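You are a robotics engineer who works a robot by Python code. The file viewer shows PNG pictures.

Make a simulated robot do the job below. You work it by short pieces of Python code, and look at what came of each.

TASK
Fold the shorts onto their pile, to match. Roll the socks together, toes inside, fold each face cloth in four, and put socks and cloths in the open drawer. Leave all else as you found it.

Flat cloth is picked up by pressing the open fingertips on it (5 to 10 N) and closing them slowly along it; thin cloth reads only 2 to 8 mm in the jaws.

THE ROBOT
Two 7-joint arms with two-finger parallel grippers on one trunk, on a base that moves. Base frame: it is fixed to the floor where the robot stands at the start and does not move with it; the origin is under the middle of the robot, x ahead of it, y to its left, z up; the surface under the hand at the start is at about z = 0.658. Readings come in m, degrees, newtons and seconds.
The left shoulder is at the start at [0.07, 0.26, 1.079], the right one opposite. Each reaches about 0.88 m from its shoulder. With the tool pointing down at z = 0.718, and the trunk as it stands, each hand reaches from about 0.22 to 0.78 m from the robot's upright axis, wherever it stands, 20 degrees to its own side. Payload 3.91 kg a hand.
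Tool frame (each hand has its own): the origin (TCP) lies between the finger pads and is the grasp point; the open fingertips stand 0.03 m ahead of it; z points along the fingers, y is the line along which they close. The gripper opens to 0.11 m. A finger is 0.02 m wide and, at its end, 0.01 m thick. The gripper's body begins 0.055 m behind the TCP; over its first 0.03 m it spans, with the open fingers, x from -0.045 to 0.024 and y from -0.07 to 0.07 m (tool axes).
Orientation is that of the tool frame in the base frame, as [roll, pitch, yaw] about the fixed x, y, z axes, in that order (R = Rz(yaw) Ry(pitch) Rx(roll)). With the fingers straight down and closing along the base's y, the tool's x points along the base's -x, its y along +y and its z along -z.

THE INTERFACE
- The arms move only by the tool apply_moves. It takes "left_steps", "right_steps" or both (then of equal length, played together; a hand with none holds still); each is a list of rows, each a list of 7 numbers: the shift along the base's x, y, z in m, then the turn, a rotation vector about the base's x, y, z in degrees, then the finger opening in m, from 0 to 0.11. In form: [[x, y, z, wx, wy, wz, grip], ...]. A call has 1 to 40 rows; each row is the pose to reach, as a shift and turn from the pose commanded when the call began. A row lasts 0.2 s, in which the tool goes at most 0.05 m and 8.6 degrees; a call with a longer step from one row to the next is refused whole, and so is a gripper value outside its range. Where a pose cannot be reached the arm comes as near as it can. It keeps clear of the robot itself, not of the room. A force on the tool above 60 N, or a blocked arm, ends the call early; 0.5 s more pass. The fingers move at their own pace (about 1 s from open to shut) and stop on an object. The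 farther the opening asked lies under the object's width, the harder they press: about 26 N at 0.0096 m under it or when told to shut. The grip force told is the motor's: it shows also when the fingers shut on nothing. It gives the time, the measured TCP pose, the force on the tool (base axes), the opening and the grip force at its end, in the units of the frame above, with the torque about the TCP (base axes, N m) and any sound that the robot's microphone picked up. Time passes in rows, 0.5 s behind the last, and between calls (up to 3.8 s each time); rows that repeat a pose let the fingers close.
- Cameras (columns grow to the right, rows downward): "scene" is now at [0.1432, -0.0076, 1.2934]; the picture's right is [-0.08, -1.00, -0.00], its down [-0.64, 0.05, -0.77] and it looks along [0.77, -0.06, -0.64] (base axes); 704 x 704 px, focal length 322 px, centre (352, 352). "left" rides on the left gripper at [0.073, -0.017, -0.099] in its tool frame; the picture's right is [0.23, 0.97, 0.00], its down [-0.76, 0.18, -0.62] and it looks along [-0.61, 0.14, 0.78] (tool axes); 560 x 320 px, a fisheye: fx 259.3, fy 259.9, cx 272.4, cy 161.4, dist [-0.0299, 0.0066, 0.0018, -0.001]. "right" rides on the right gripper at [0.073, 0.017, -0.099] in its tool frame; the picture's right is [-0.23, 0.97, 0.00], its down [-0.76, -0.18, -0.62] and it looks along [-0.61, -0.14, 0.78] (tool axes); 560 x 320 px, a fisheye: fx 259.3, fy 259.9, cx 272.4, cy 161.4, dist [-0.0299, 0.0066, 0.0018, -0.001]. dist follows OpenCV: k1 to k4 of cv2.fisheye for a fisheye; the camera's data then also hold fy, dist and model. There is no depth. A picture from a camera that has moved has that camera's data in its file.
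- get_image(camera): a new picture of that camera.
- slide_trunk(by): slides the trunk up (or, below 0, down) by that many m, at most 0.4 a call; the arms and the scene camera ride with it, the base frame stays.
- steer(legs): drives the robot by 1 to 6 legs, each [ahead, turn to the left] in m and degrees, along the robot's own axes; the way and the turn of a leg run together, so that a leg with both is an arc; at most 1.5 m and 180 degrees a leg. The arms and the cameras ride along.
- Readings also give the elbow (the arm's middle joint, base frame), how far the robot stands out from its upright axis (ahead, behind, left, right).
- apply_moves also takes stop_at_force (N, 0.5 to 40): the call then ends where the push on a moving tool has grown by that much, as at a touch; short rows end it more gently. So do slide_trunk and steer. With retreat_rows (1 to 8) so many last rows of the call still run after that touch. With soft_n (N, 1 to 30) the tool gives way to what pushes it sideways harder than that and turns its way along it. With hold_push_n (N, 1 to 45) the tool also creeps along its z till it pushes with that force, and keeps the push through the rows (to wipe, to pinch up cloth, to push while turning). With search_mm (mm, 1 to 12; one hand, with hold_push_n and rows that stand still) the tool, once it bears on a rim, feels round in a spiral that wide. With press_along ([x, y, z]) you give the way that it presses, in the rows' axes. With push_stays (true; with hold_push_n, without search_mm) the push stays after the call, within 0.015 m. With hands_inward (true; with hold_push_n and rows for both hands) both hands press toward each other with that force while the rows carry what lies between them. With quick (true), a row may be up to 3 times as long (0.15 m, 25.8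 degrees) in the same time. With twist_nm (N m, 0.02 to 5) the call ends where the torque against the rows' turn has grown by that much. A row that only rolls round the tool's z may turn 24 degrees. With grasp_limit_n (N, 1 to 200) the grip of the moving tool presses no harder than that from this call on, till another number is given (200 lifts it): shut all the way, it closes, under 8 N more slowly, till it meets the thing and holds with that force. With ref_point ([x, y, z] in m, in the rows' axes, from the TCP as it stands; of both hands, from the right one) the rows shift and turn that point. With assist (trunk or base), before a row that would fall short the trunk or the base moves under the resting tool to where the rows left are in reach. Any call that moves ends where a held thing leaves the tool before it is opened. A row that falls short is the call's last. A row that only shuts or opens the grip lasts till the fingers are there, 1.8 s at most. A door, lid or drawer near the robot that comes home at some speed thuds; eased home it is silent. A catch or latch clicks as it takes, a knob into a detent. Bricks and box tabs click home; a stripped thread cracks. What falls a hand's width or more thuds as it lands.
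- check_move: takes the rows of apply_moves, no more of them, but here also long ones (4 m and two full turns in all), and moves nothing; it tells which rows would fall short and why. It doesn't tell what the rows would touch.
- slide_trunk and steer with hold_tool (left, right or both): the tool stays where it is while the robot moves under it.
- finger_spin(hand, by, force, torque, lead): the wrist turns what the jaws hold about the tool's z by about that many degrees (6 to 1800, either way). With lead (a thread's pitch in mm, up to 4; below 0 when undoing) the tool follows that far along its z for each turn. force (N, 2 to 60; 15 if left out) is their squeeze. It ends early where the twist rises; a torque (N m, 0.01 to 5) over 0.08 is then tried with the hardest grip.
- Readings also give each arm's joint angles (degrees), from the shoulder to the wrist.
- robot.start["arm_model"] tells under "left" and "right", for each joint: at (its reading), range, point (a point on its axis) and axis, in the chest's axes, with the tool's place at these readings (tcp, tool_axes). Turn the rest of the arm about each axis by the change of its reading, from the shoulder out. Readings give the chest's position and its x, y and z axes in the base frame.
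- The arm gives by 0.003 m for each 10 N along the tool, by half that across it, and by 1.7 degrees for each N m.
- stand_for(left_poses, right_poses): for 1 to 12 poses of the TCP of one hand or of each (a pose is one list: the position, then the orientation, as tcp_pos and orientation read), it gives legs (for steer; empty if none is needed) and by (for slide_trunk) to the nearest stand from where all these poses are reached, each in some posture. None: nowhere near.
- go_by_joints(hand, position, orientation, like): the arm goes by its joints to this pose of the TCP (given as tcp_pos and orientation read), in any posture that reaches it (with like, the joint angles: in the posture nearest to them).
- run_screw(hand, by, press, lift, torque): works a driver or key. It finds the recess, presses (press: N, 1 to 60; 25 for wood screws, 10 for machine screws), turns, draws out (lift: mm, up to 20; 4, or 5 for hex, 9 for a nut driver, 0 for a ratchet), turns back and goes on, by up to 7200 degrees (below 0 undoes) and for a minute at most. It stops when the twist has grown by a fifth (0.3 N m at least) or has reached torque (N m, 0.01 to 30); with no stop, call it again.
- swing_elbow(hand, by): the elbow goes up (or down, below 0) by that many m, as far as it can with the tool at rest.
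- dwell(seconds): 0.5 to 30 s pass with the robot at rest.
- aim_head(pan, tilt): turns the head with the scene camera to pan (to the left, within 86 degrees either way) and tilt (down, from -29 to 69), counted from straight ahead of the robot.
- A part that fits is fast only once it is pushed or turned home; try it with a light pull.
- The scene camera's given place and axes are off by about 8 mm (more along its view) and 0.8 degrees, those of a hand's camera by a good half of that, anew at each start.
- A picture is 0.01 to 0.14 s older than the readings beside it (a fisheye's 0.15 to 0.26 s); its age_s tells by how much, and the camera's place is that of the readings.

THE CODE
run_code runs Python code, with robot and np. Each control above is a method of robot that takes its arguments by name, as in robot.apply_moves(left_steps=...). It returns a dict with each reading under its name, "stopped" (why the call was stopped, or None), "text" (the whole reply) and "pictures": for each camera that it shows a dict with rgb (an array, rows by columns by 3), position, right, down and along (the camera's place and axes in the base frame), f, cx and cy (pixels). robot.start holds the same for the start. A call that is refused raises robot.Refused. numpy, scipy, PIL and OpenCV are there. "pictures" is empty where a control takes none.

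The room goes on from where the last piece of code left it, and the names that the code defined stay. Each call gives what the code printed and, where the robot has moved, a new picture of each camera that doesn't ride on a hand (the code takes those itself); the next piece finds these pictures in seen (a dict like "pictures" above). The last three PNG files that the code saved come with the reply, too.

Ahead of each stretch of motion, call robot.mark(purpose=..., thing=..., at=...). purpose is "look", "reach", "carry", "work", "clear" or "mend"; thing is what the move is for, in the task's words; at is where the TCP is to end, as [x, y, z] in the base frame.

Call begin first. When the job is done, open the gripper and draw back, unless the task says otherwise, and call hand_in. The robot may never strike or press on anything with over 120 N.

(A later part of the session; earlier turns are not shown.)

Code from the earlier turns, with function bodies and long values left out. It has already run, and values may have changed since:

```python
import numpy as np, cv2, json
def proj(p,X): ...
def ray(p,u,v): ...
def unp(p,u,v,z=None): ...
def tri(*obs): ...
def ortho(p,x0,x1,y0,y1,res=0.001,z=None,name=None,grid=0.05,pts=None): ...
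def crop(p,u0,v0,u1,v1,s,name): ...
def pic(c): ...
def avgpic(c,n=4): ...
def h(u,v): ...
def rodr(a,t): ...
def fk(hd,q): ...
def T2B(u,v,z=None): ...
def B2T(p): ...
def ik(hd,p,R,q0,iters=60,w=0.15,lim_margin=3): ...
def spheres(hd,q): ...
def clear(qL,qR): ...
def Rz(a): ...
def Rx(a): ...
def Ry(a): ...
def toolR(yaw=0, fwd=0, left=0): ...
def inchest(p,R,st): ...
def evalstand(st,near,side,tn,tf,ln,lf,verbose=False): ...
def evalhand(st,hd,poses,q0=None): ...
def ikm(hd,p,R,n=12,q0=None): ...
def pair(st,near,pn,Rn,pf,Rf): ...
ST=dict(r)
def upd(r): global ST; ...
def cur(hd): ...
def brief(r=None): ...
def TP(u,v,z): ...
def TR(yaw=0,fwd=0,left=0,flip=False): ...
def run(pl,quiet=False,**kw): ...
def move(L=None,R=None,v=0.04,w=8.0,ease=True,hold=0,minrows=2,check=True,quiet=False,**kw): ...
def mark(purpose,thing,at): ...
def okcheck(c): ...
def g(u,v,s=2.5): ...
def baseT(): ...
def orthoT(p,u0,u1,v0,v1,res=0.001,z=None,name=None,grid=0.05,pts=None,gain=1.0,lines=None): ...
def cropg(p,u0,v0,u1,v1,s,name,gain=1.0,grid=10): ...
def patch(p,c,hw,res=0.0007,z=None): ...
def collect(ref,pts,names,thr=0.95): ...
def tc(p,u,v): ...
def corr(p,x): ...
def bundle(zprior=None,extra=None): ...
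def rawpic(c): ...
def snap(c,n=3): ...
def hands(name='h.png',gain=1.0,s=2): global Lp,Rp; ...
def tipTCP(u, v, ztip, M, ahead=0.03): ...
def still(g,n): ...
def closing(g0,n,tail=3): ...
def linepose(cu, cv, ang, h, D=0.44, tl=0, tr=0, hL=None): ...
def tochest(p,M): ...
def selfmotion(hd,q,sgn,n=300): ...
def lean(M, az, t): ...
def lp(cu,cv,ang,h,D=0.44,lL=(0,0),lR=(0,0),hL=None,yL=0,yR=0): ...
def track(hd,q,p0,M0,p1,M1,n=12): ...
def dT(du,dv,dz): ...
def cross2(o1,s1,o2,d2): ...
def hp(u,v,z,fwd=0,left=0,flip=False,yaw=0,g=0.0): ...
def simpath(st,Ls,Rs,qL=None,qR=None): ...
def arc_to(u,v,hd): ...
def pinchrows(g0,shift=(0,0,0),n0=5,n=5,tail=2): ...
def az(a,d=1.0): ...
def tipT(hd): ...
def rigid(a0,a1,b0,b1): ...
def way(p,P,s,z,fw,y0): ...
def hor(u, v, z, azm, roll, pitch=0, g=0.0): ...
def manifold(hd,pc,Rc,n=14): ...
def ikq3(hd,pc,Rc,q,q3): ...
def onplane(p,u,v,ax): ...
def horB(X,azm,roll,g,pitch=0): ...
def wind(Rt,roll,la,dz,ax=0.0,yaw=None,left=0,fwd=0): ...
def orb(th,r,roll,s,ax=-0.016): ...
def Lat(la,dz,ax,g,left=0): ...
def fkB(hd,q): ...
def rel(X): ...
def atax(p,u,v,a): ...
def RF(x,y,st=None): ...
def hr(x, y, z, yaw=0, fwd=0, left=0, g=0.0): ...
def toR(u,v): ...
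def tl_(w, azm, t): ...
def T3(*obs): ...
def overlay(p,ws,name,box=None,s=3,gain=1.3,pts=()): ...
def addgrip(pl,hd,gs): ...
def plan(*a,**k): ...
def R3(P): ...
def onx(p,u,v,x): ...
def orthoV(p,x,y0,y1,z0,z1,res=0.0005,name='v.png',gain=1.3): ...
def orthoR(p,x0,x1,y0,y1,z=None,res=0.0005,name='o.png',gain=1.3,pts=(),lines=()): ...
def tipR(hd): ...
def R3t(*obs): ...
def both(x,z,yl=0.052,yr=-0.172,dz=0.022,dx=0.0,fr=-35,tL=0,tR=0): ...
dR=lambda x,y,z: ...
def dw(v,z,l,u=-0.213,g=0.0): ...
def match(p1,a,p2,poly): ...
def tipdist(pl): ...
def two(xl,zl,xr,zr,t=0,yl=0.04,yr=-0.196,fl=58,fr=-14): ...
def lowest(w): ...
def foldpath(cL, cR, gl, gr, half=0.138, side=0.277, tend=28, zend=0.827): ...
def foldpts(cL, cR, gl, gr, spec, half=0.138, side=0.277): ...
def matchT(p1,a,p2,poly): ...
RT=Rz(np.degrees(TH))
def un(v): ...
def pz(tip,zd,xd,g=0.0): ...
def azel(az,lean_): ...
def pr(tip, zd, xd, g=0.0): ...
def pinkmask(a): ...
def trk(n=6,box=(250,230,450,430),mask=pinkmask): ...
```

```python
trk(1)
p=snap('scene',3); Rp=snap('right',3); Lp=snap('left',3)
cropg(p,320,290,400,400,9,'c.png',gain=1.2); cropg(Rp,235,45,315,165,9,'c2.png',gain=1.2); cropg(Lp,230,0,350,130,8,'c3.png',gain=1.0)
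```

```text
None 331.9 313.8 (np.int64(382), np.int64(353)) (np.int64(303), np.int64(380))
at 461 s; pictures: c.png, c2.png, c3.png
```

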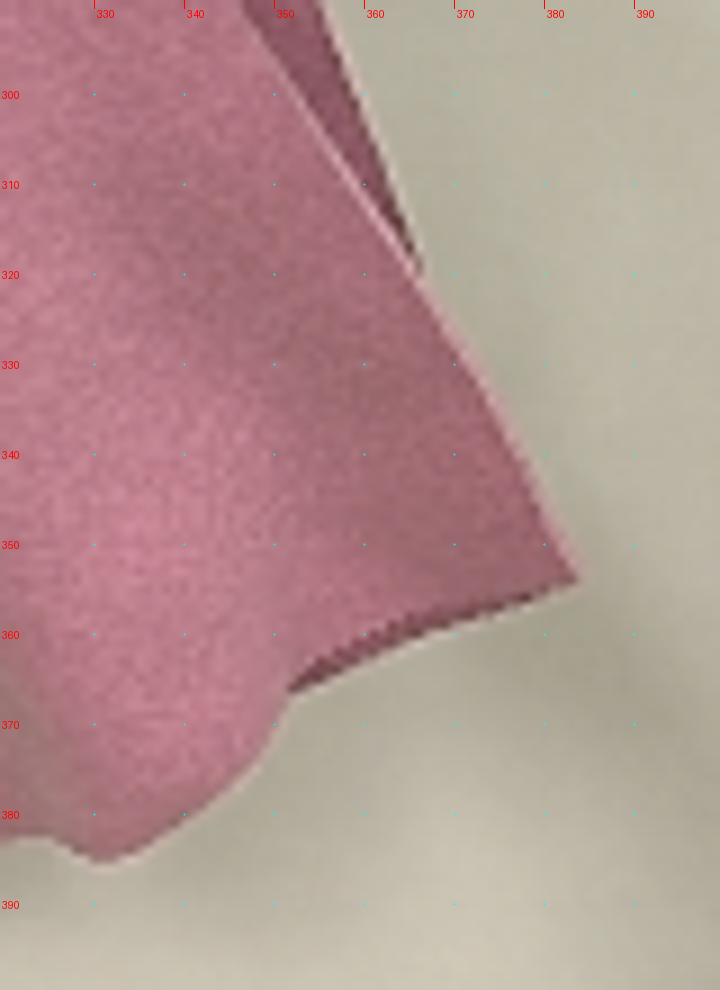

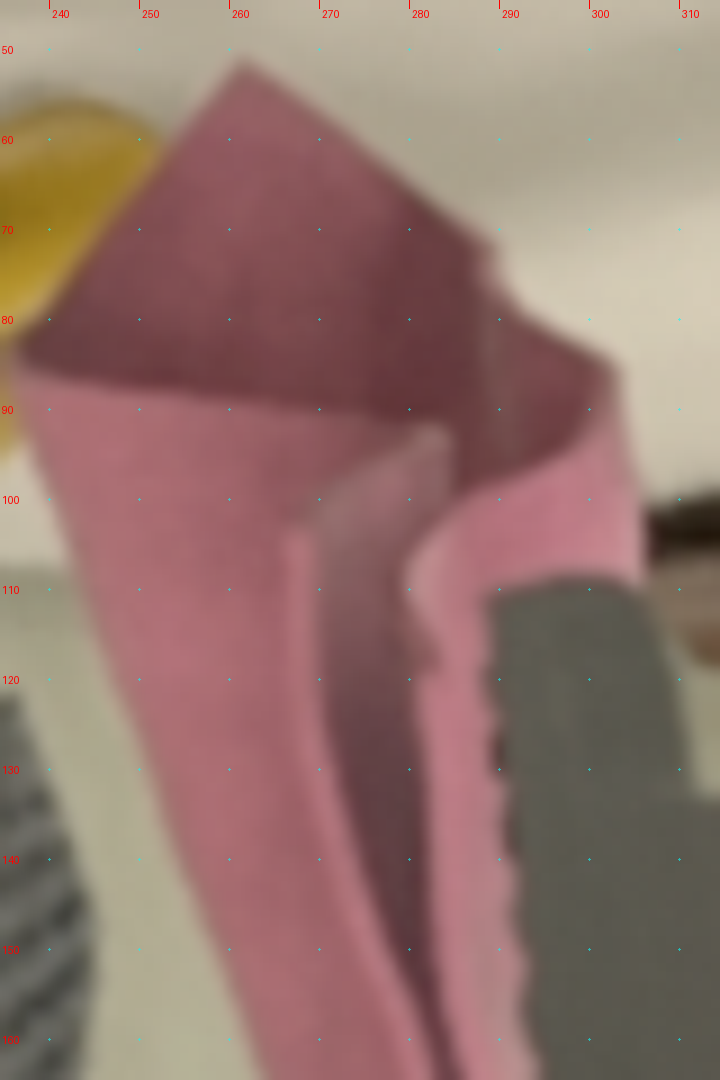

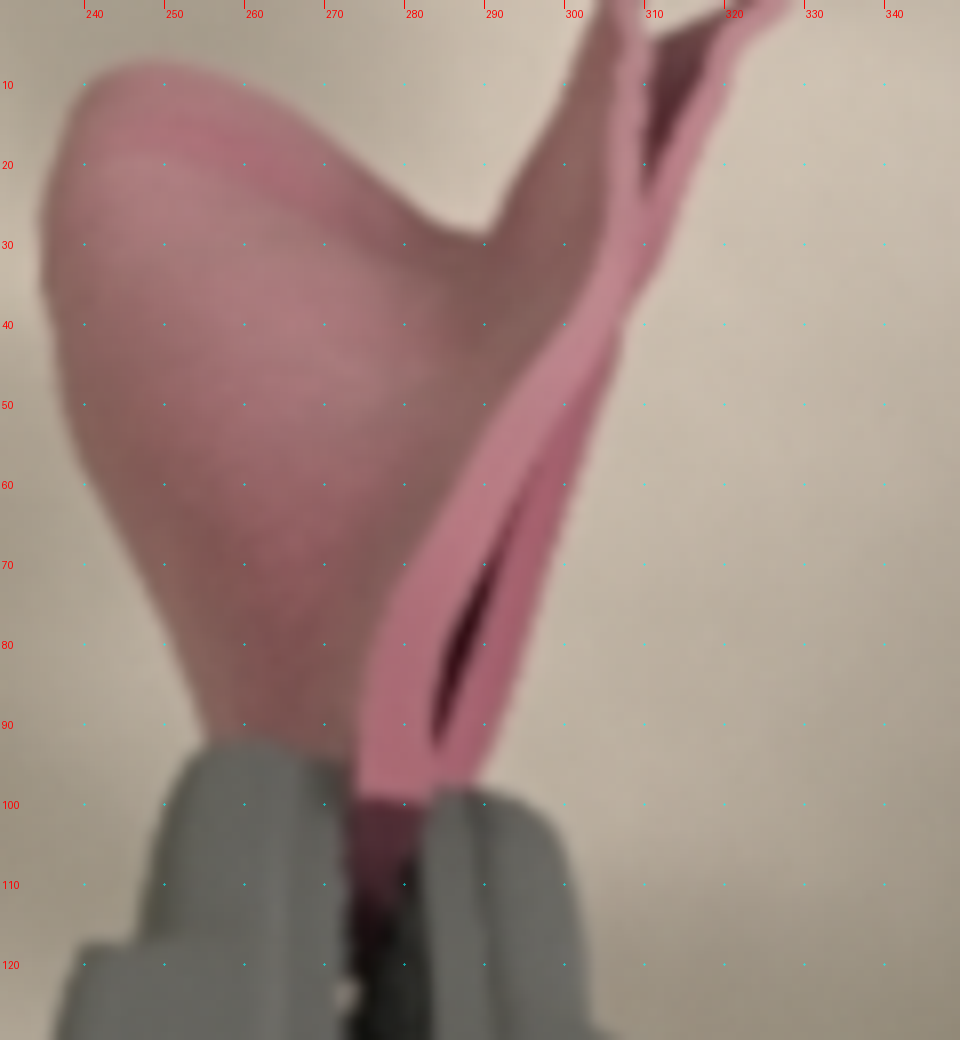

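```python
B=R3t((p,383.3,353.7),(Rp,282,119))
print('AB'); 
for a in [(378,341),(372,330),(365,319),(355,304)]: print(match(p,a,Rp,[(282,120),(283,140),(284,160),(290,185),(296,210)]))
print('BC')
for a in [(375,356),(367,358),(358,361),(351,366)]: print(match(p,a,Rp,[(282,119),(280,112),(281,106),(286,100),(296,96),(302,88)]))
print('D',match(Rp,(267.5,104),p,[(383,354),(370,358),(352,366)]),match(Rp,(267.5,104),p,[(355,290),(366,319),(376,345)]))
print('C',R3t((p,303,382),(Rp,261.5,51)))
print(tipR('left'),tipR('right'))
```

```text
[0.4555 0.0023 0.9762] [0.0002 0.0002]
AB
(array([0.46  , 0.0132, 1.0038]), 0.0002, array([283., 141.]))
(array([0.4638, 0.0244, 1.0252]), 0.0002, array([283.8, 157. ]))
(array([0.4645, 0.0363, 1.0482]), 0.0001, array([287. , 172.5]))
(array([0.4642, 0.0517, 1.0786]), 0.0001, array([291.5, 191.2]))
BC
(array([0.457 , 0.0158, 0.9653]), 0.0, array([280.1, 112.4]))
(array([0.4562, 0.0293, 0.9582]), 0.0001, array([280.6, 108.4]))
(array([0.4532, 0.0446, 0.9504]), 0.0001, array([282.5, 104.2]))
(array([0.4459, 0.0561, 0.943 ]), 0.0, array([287. ,  99.6]))
D (array([0.4706, 0.0057, 0.9525]), 0.0001, array([381. , 354.6])) (array([0.4781, 0.0162, 0.9557]), 0.0082, array([376., 345.]))
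[0.4789 0.1671 0.8121] [0.001 0.001]
C [0.47889576 0.16707748 0.81212247]
[0.4695 0.0987 1.2053] [ 0.4559 -0.1737  0.9998]
at 461 s; pictures: none, as the robot has not moved
```

```python
eAB=un([0.16,0.42,0.9]); eBC=un([0.0,0.88,-0.47])
G=B+eAB*0.018+eBC*0.025
pre=pr(G-eBC*0.06+np.array([-0.004,0,0]),eBC,-eAB,0.022); grip=pr(G+np.array([-0.004,0,0]),eBC,-eAB,0.022)
mark('reach','pink face cloth',grip[0])
r=move(R=[pre],v=0.025)
```

```text
t 463.4 stopped: None | base T [-0.181  0.801] -24.3 chest z 1.2277 out [0.54, 0.28, 0.37, 0.57]
  left T [0.2887 0.7    1.235 ] [179.9, -2.8, -96.1] F [0.0, -0.2, -0.6] w 0.0032 gf 4.6 q [148, 11, -125, 103, -52, 49, -59] elb [0.2  0.96 1.54]
  right T [0.2147 0.5707 1.0229] [163.7, 60.4, -142.8] F [0.0, 0.2, 0.3] w 0.0231 gf 0.1 q [73, 43, -81, 119, -34, 7, 81] elb [-0.06  0.2   1.15]
  > right joints allow a turn about the tool's z of: [90.0, -250.0]
at 463 s; pictures: scene
```

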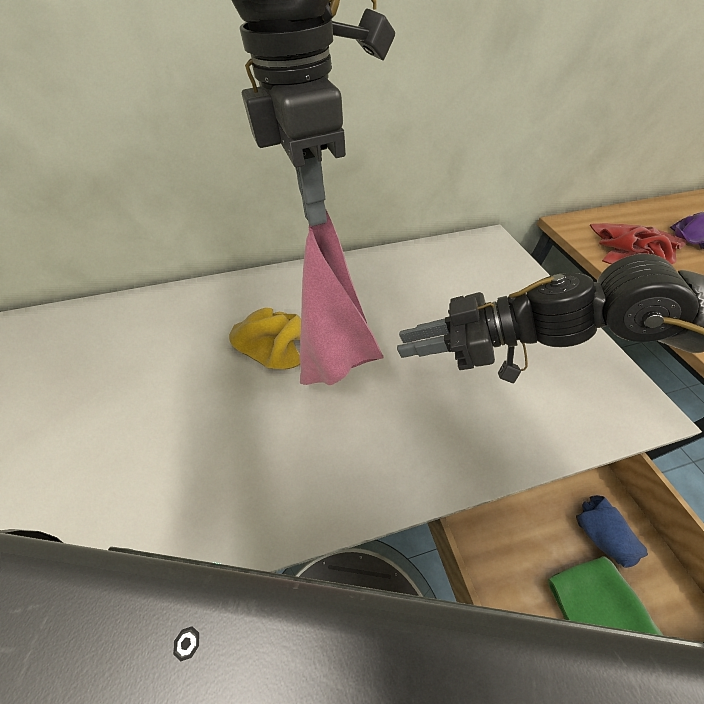

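```python
p=snap('scene',2); Rp=snap('right',2); Lp=snap('left',2)
overlay(p,[grip],'c.png',box=(290,280,430,400),s=8); overlay(Rp,[grip],'c2.png',box=(200,20,340,200),s=7)
cropg(Lp,230,0,400,130,6,'c3.png',gain=1.0)
```

```text
at 464 s; pictures: c.png, c2.png, c3.png
```

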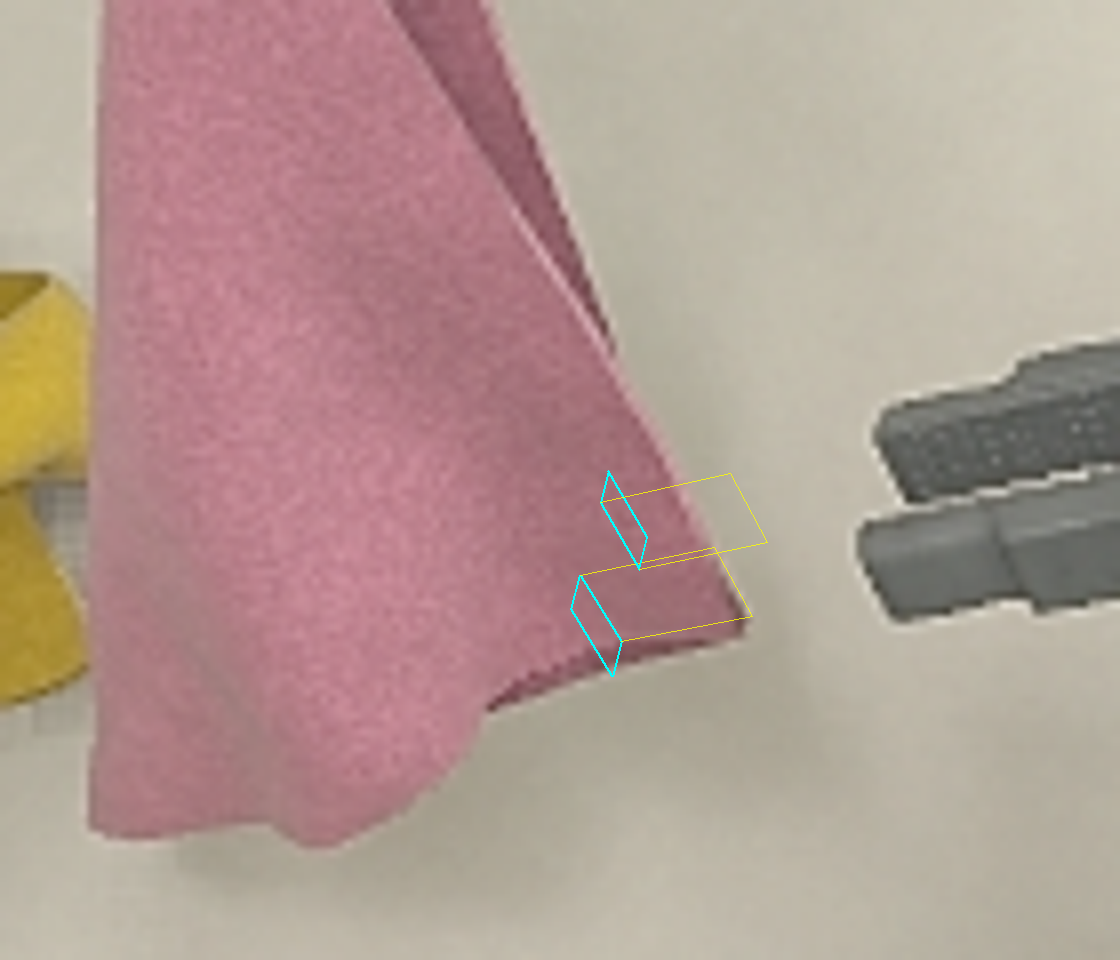

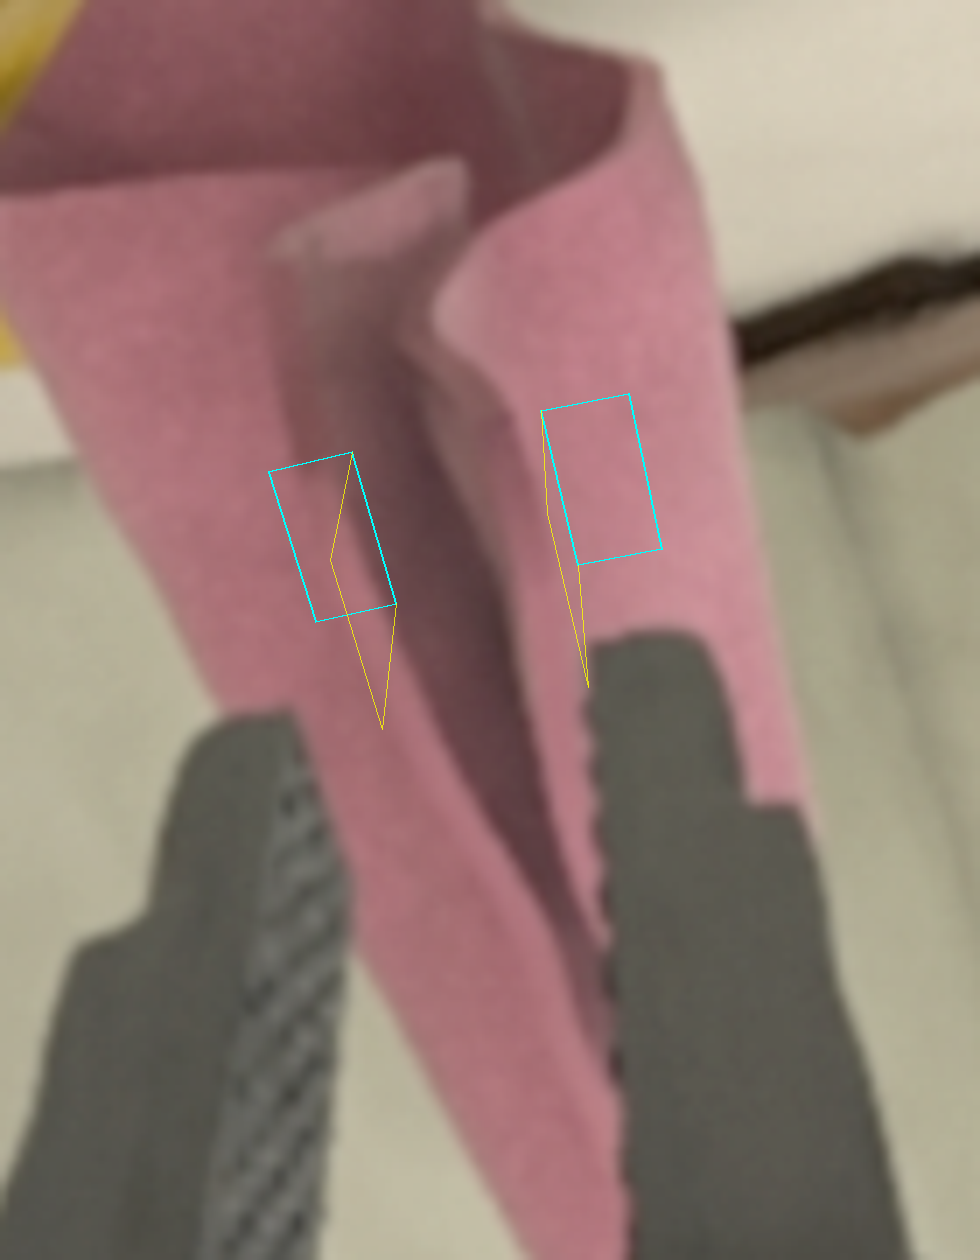

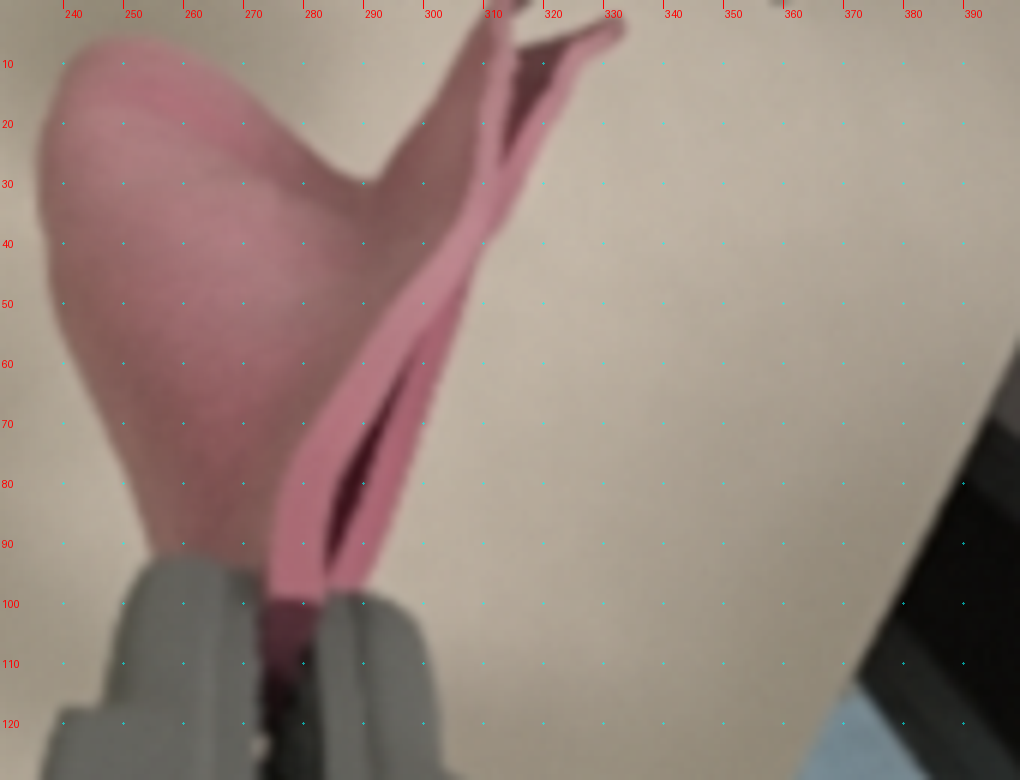

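```python
B=R3t((p,383,358.5),(Rp,272,81))
for a in [(379.5,351),(374,339),(367,326)]: print(match(p,a,Rp,[(272,81),(275,100),(279,125),(285,150)]))
for a in [(239.5,56),(245,90),(252,108),(260,124)]: print('AD',match(Rp,a,Lp,[(313,-10),(312,0),(311,15),(310,30),(304,42)]))
pp,M=cur('right'); print((M.T@(TP(*RF(B[0],B[1]),B[2])-pp)).round(4), (Rz(-baseT()[2])@RT.T@M).round(2))
```

```text
[0.4434 0.0021 0.9786] [0.0006 0.0006]
(array([0.4471, 0.0092, 0.9944]), 0.0001, array([275.8, 105. ]))
(array([0.4524, 0.0198, 1.0168]), 0.0002, array([281.4, 135. ]))
(array([0.4591, 0.0334, 1.0327]), 0.0041, array([285., 150.]))
AD (array([0.4621, 0.0182, 0.9473]), 0.0, array([311.7,   4.5]))
AD (array([0.467 , 0.019 , 0.9745]), 0.0002, array([311.8,   3. ]))
AD (array([0.4674, 0.0221, 0.9894]), 0.0001, array([311.7,   4.5]))
AD (array([0.4667, 0.0265, 1.0033]), 0.0001, array([311.5,   7.5]))
[0.0172 0.0089 0.0645] [[-0.16 -0.99  0.  ]
 [-0.47  0.07  0.88]
 [-0.87  0.14 -0.47]]
at 464 s; pictures: none, as the robot has not moved
```

```python
r=upd(robot.dwell(seconds=2.0)); print(r['left_grip_width'],r['left_gripper_force'])
p=snap('scene',1); Rp=snap('right',1)
overlay(Rp,[grip],'c2.png',box=(200,20,340,200),s=7); trk(1)
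```

```text
0.0032 4.6
None 331.4 313.7 (np.int64(381), np.int64(358)) (np.int64(302), np.int64(379))
at 466 s; pictures: scene, c2.png
```

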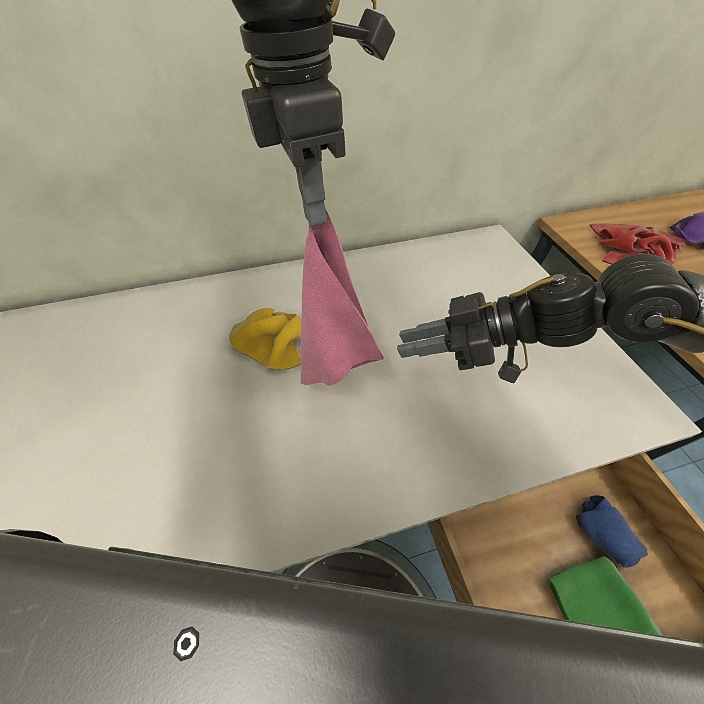

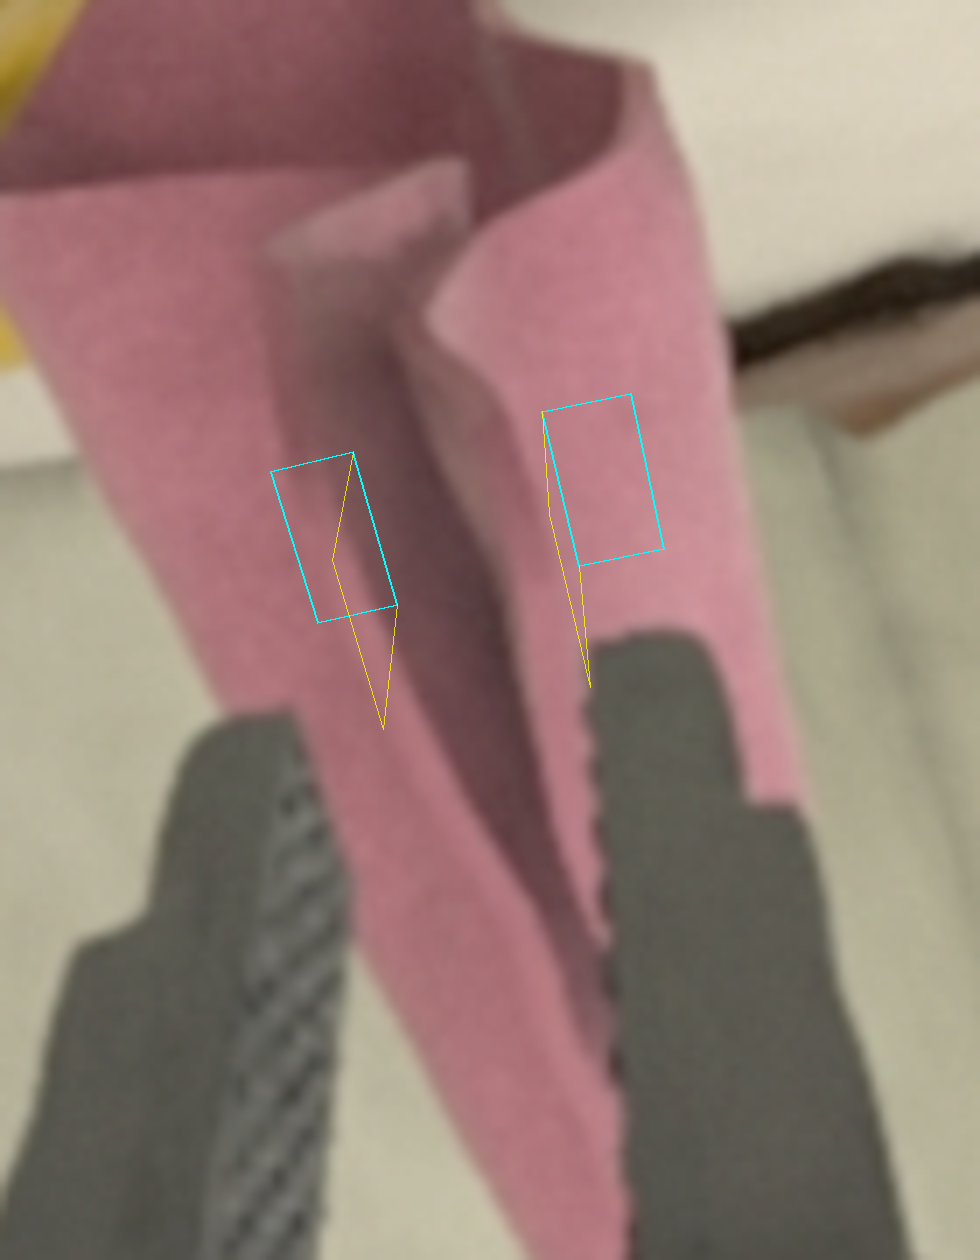

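```python
p=snap('scene',2); Rp=snap('right',2); Lp=snap('left',2)
overlay(p,[grip],'c.png',box=(290,280,430,400),s=8); overlay(Rp,[grip],'c2.png',box=(200,20,340,200),s=7); trk(1)
```

```text
None 331.3 313.8 (np.int64(381), np.int64(358)) (np.int64(302), np.int64(377))
at 466 s; pictures: c.png, c2.png
```

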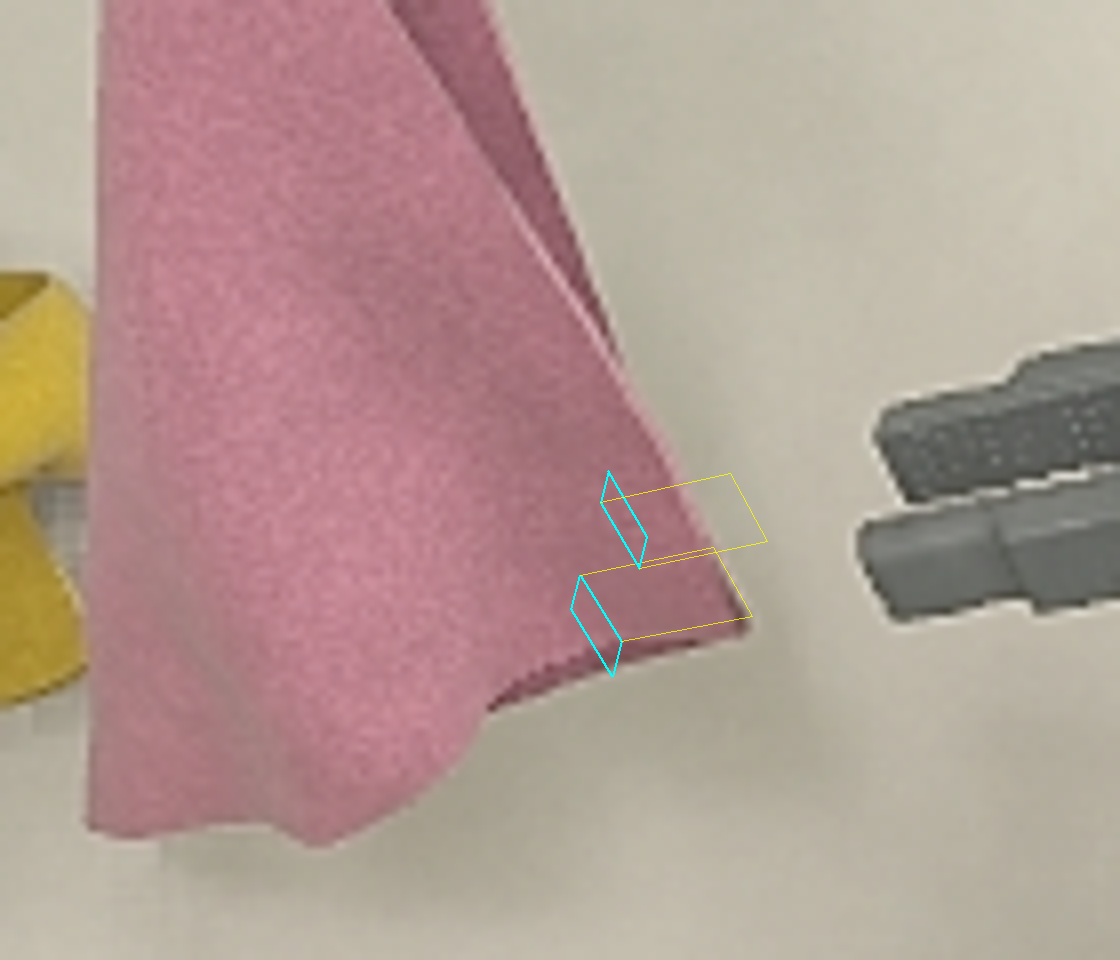

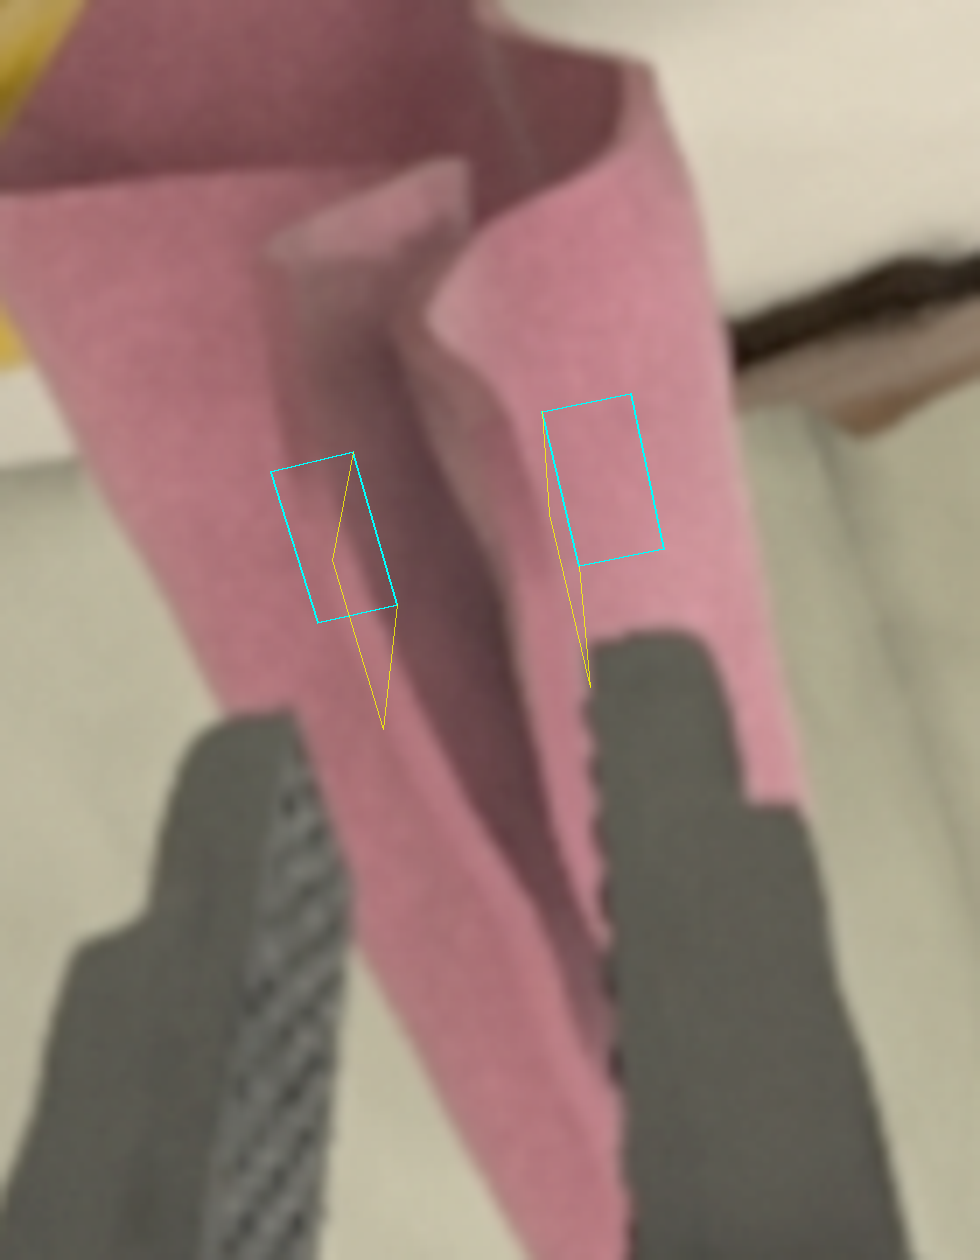

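```python
G=B+eAB*0.018+eBC*0.026; G[0]=0.4435
p1=pr(G-eBC*0.034,eBC,-eAB,0.022); grip=pr(G,eBC,-eAB,0.022)
pl=plan(None,[p1,grip],v=0.014); pl=addgrip(pl,'right',[0.0])
r=run(pl)
p=snap('scene',2); hands(gain=1.2); cropg(p,290,280,430,400,8,'c.png',gain=1.2)
```

```text
t 468.3 stopped: None | base T [-0.181  0.801] -24.3 chest z 1.2277 out [0.54, 0.28, 0.37, 0.52]
  left T [0.2885 0.6997 1.2351] [179.9, -2.8, -96.1] F [0.0, -0.3, -0.6] w 0.0032 gf 4.9 q [148, 11, -125, 103, -52, 49, -59] elb [0.2  0.96 1.54]
  right T [0.2263 0.6245 0.9961] [163.2, 60.9, -143.1] F [-0.1, 0.2, 0.3] w 0.0032 gf 25.6 q [69, 36, -82, 118, -33, -1, 80] elb [-0.02  0.23  1.12]
  > right joints allow a turn about the tool's z of: [90.0, -260.0]
at 469 s; pictures: scene, h.png, c.png
```

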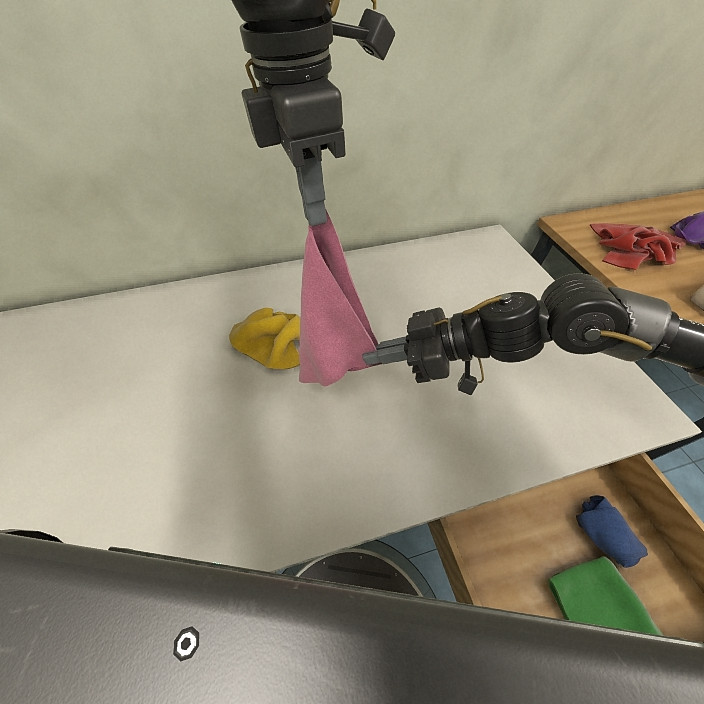

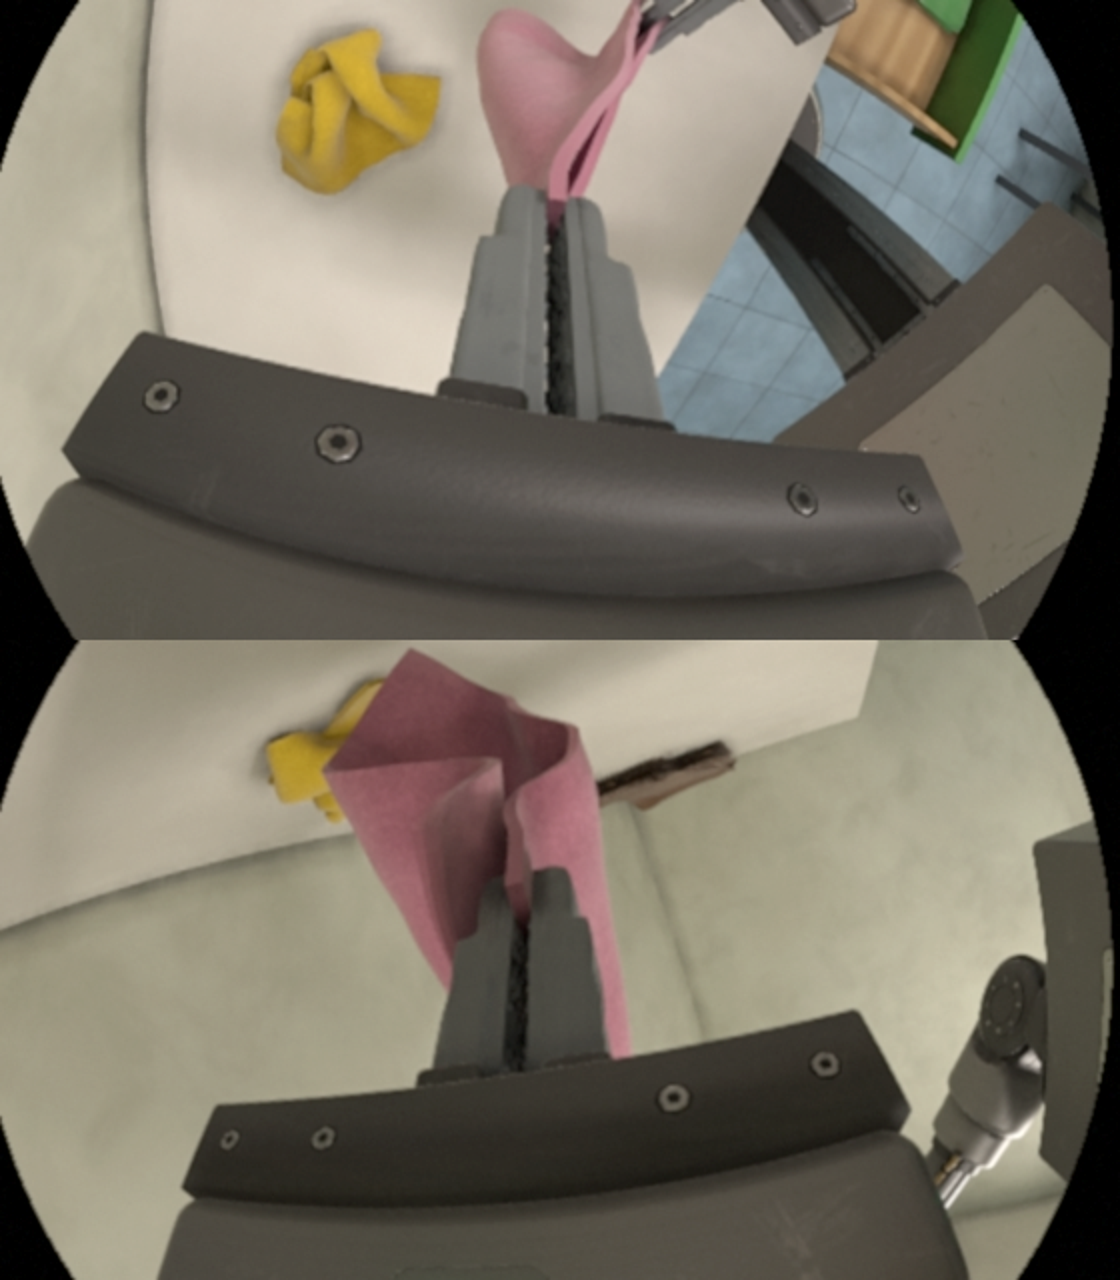

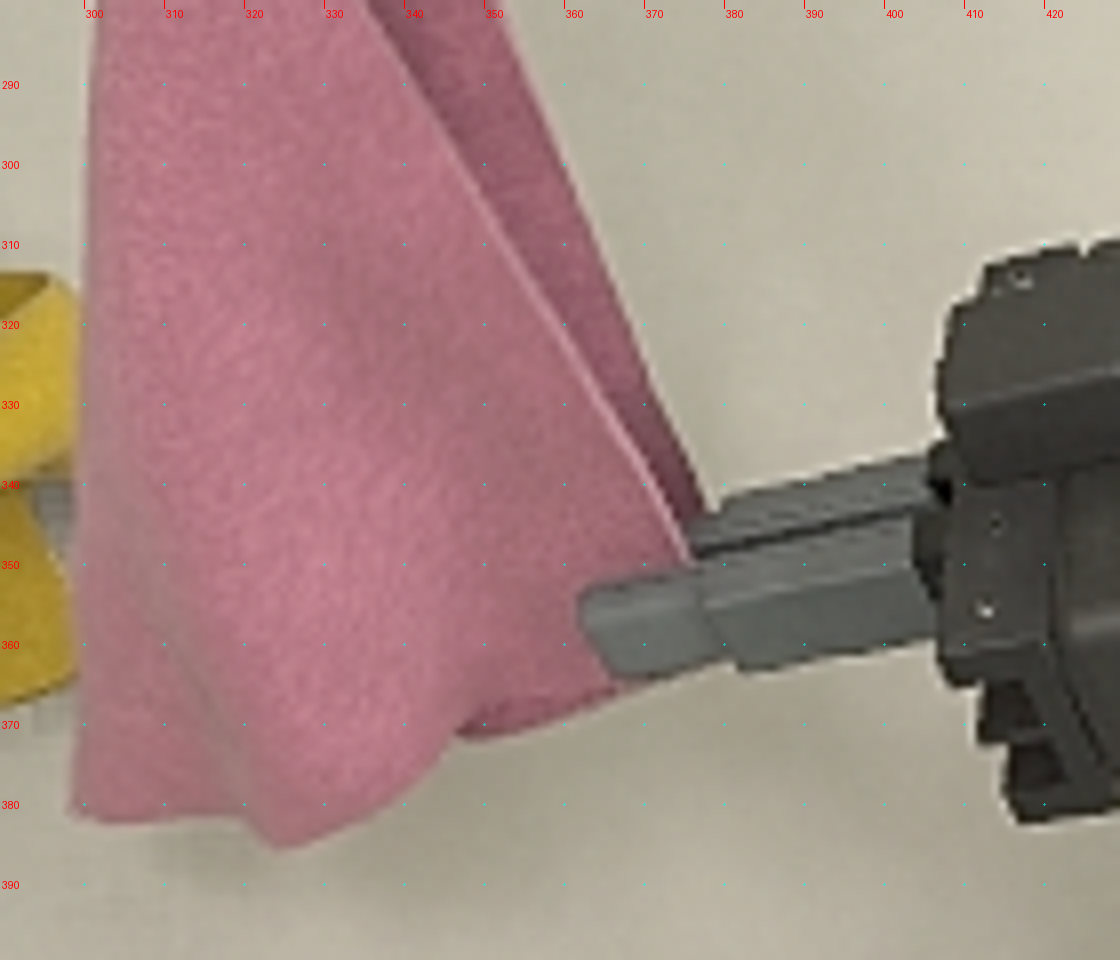

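```python
Ls=[hr(0.467,0.09,1.205,yaw=-10,fwd=0),hr(0.463,0.065,1.18,yaw=42,fwd=-12),hr(0.46,0.04,1.132,yaw=90,fwd=-28)]
Rs=[hr(0.448,-0.04,1.022,yaw=-92,fwd=-50),hr(0.455,-0.132,1.072,yaw=-90,fwd=-32),hr(0.46,-0.194,1.12,yaw=-90,fwd=-12)]
pl=plan(Ls,Rs,v=0.03,w=7); print(tipdist(pl))
simpath((*baseT(),ST['chest position'][2]),Ls,Rs,np.array(ST['left_joint angles']),np.array(ST['right_joint angles']))
c=robot.check_move(**pl); print(c['text'])
```

```text
[0.233 0.232 0.23  0.228 0.227 0.226 0.225 0.225 0.225 0.225 0.225 0.224
 0.224 0.224 0.224 0.225 0.225 0.225 0.226 0.227 0.229 0.231 0.233 0.234]
 l [144, 9, -119, 100, -62, 49, -10] e0.000/0 d0.475 elb[0.22 0.94 1.52] r [83, 42, -82, 124, -46, 3, 84] e0.000/0 d0.381 elb[-0.05  0.2   1.19] [0.189 0.1  ]
 l [132, 13, -109, 96, -67, 50, 40] e0.000/0 d0.488 elb[0.27 0.94 1.47] r [100, 45, -84, 122, -65, 19, 86] e0.000/0 d0.387 elb[-0.06  0.2   1.28] [0.182 0.144]
 l [116, 28, -93, 115, -58, 23, 99] e0.000/0 d0.419 elb[0.34 1.02 1.38] r [118, 38, -92, 116, -81, 28, 83] e0.000/0 d0.405 elb[-0.05  0.23  1.37] [0.201 0.213]
every row is in reach
at 470 s; pictures: scene
```

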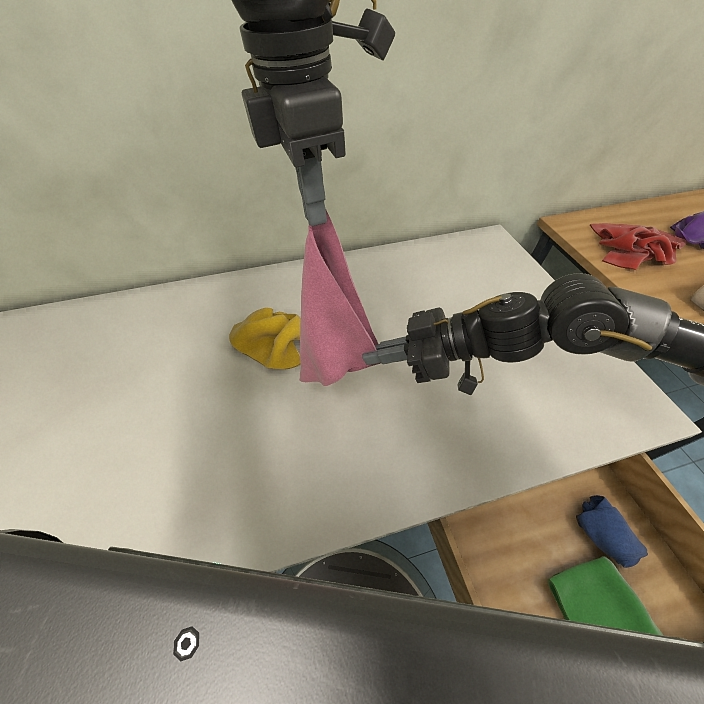

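```python
mark('work','pink face cloth',Rs[-1][0])
r=run(pl,grasp_limit_n=14)
p=snap('scene',2); hands(gain=1.2); orthoV(p,0.46,-0.28,0.12,0.80,1.2,res=0.0004)
```

```text
t 475.5 stopped: None | base T [-0.181  0.801] -24.3 chest z 1.228 out [0.52, 0.28, 0.47, 0.54]
  left T [0.261  0.6606 1.1585] [180.0, 27.9, 55.8] F [0.4, 0.3, -0.3] w 0.0028 gf 13.0 q [116, 28, -93, 114, -58, 24, 98] elb [0.34 1.02 1.38]
  right T [0.1567 0.4292 1.1499] [180.0, 11.7, -124.5] F [0.0, 0.2, -0.1] w 0.0032 gf 14.3 q [123, 38, -101, 117, -74, 30, 84] elb [-0.06  0.23  1.4 ]
  > left joints allow a turn about the tool's z of: [280.0, -70.0]
  > right joints allow a turn about the tool's z of: [80.0, -260.0]
at 476 s; pictures: scene, h.png, v.png
```

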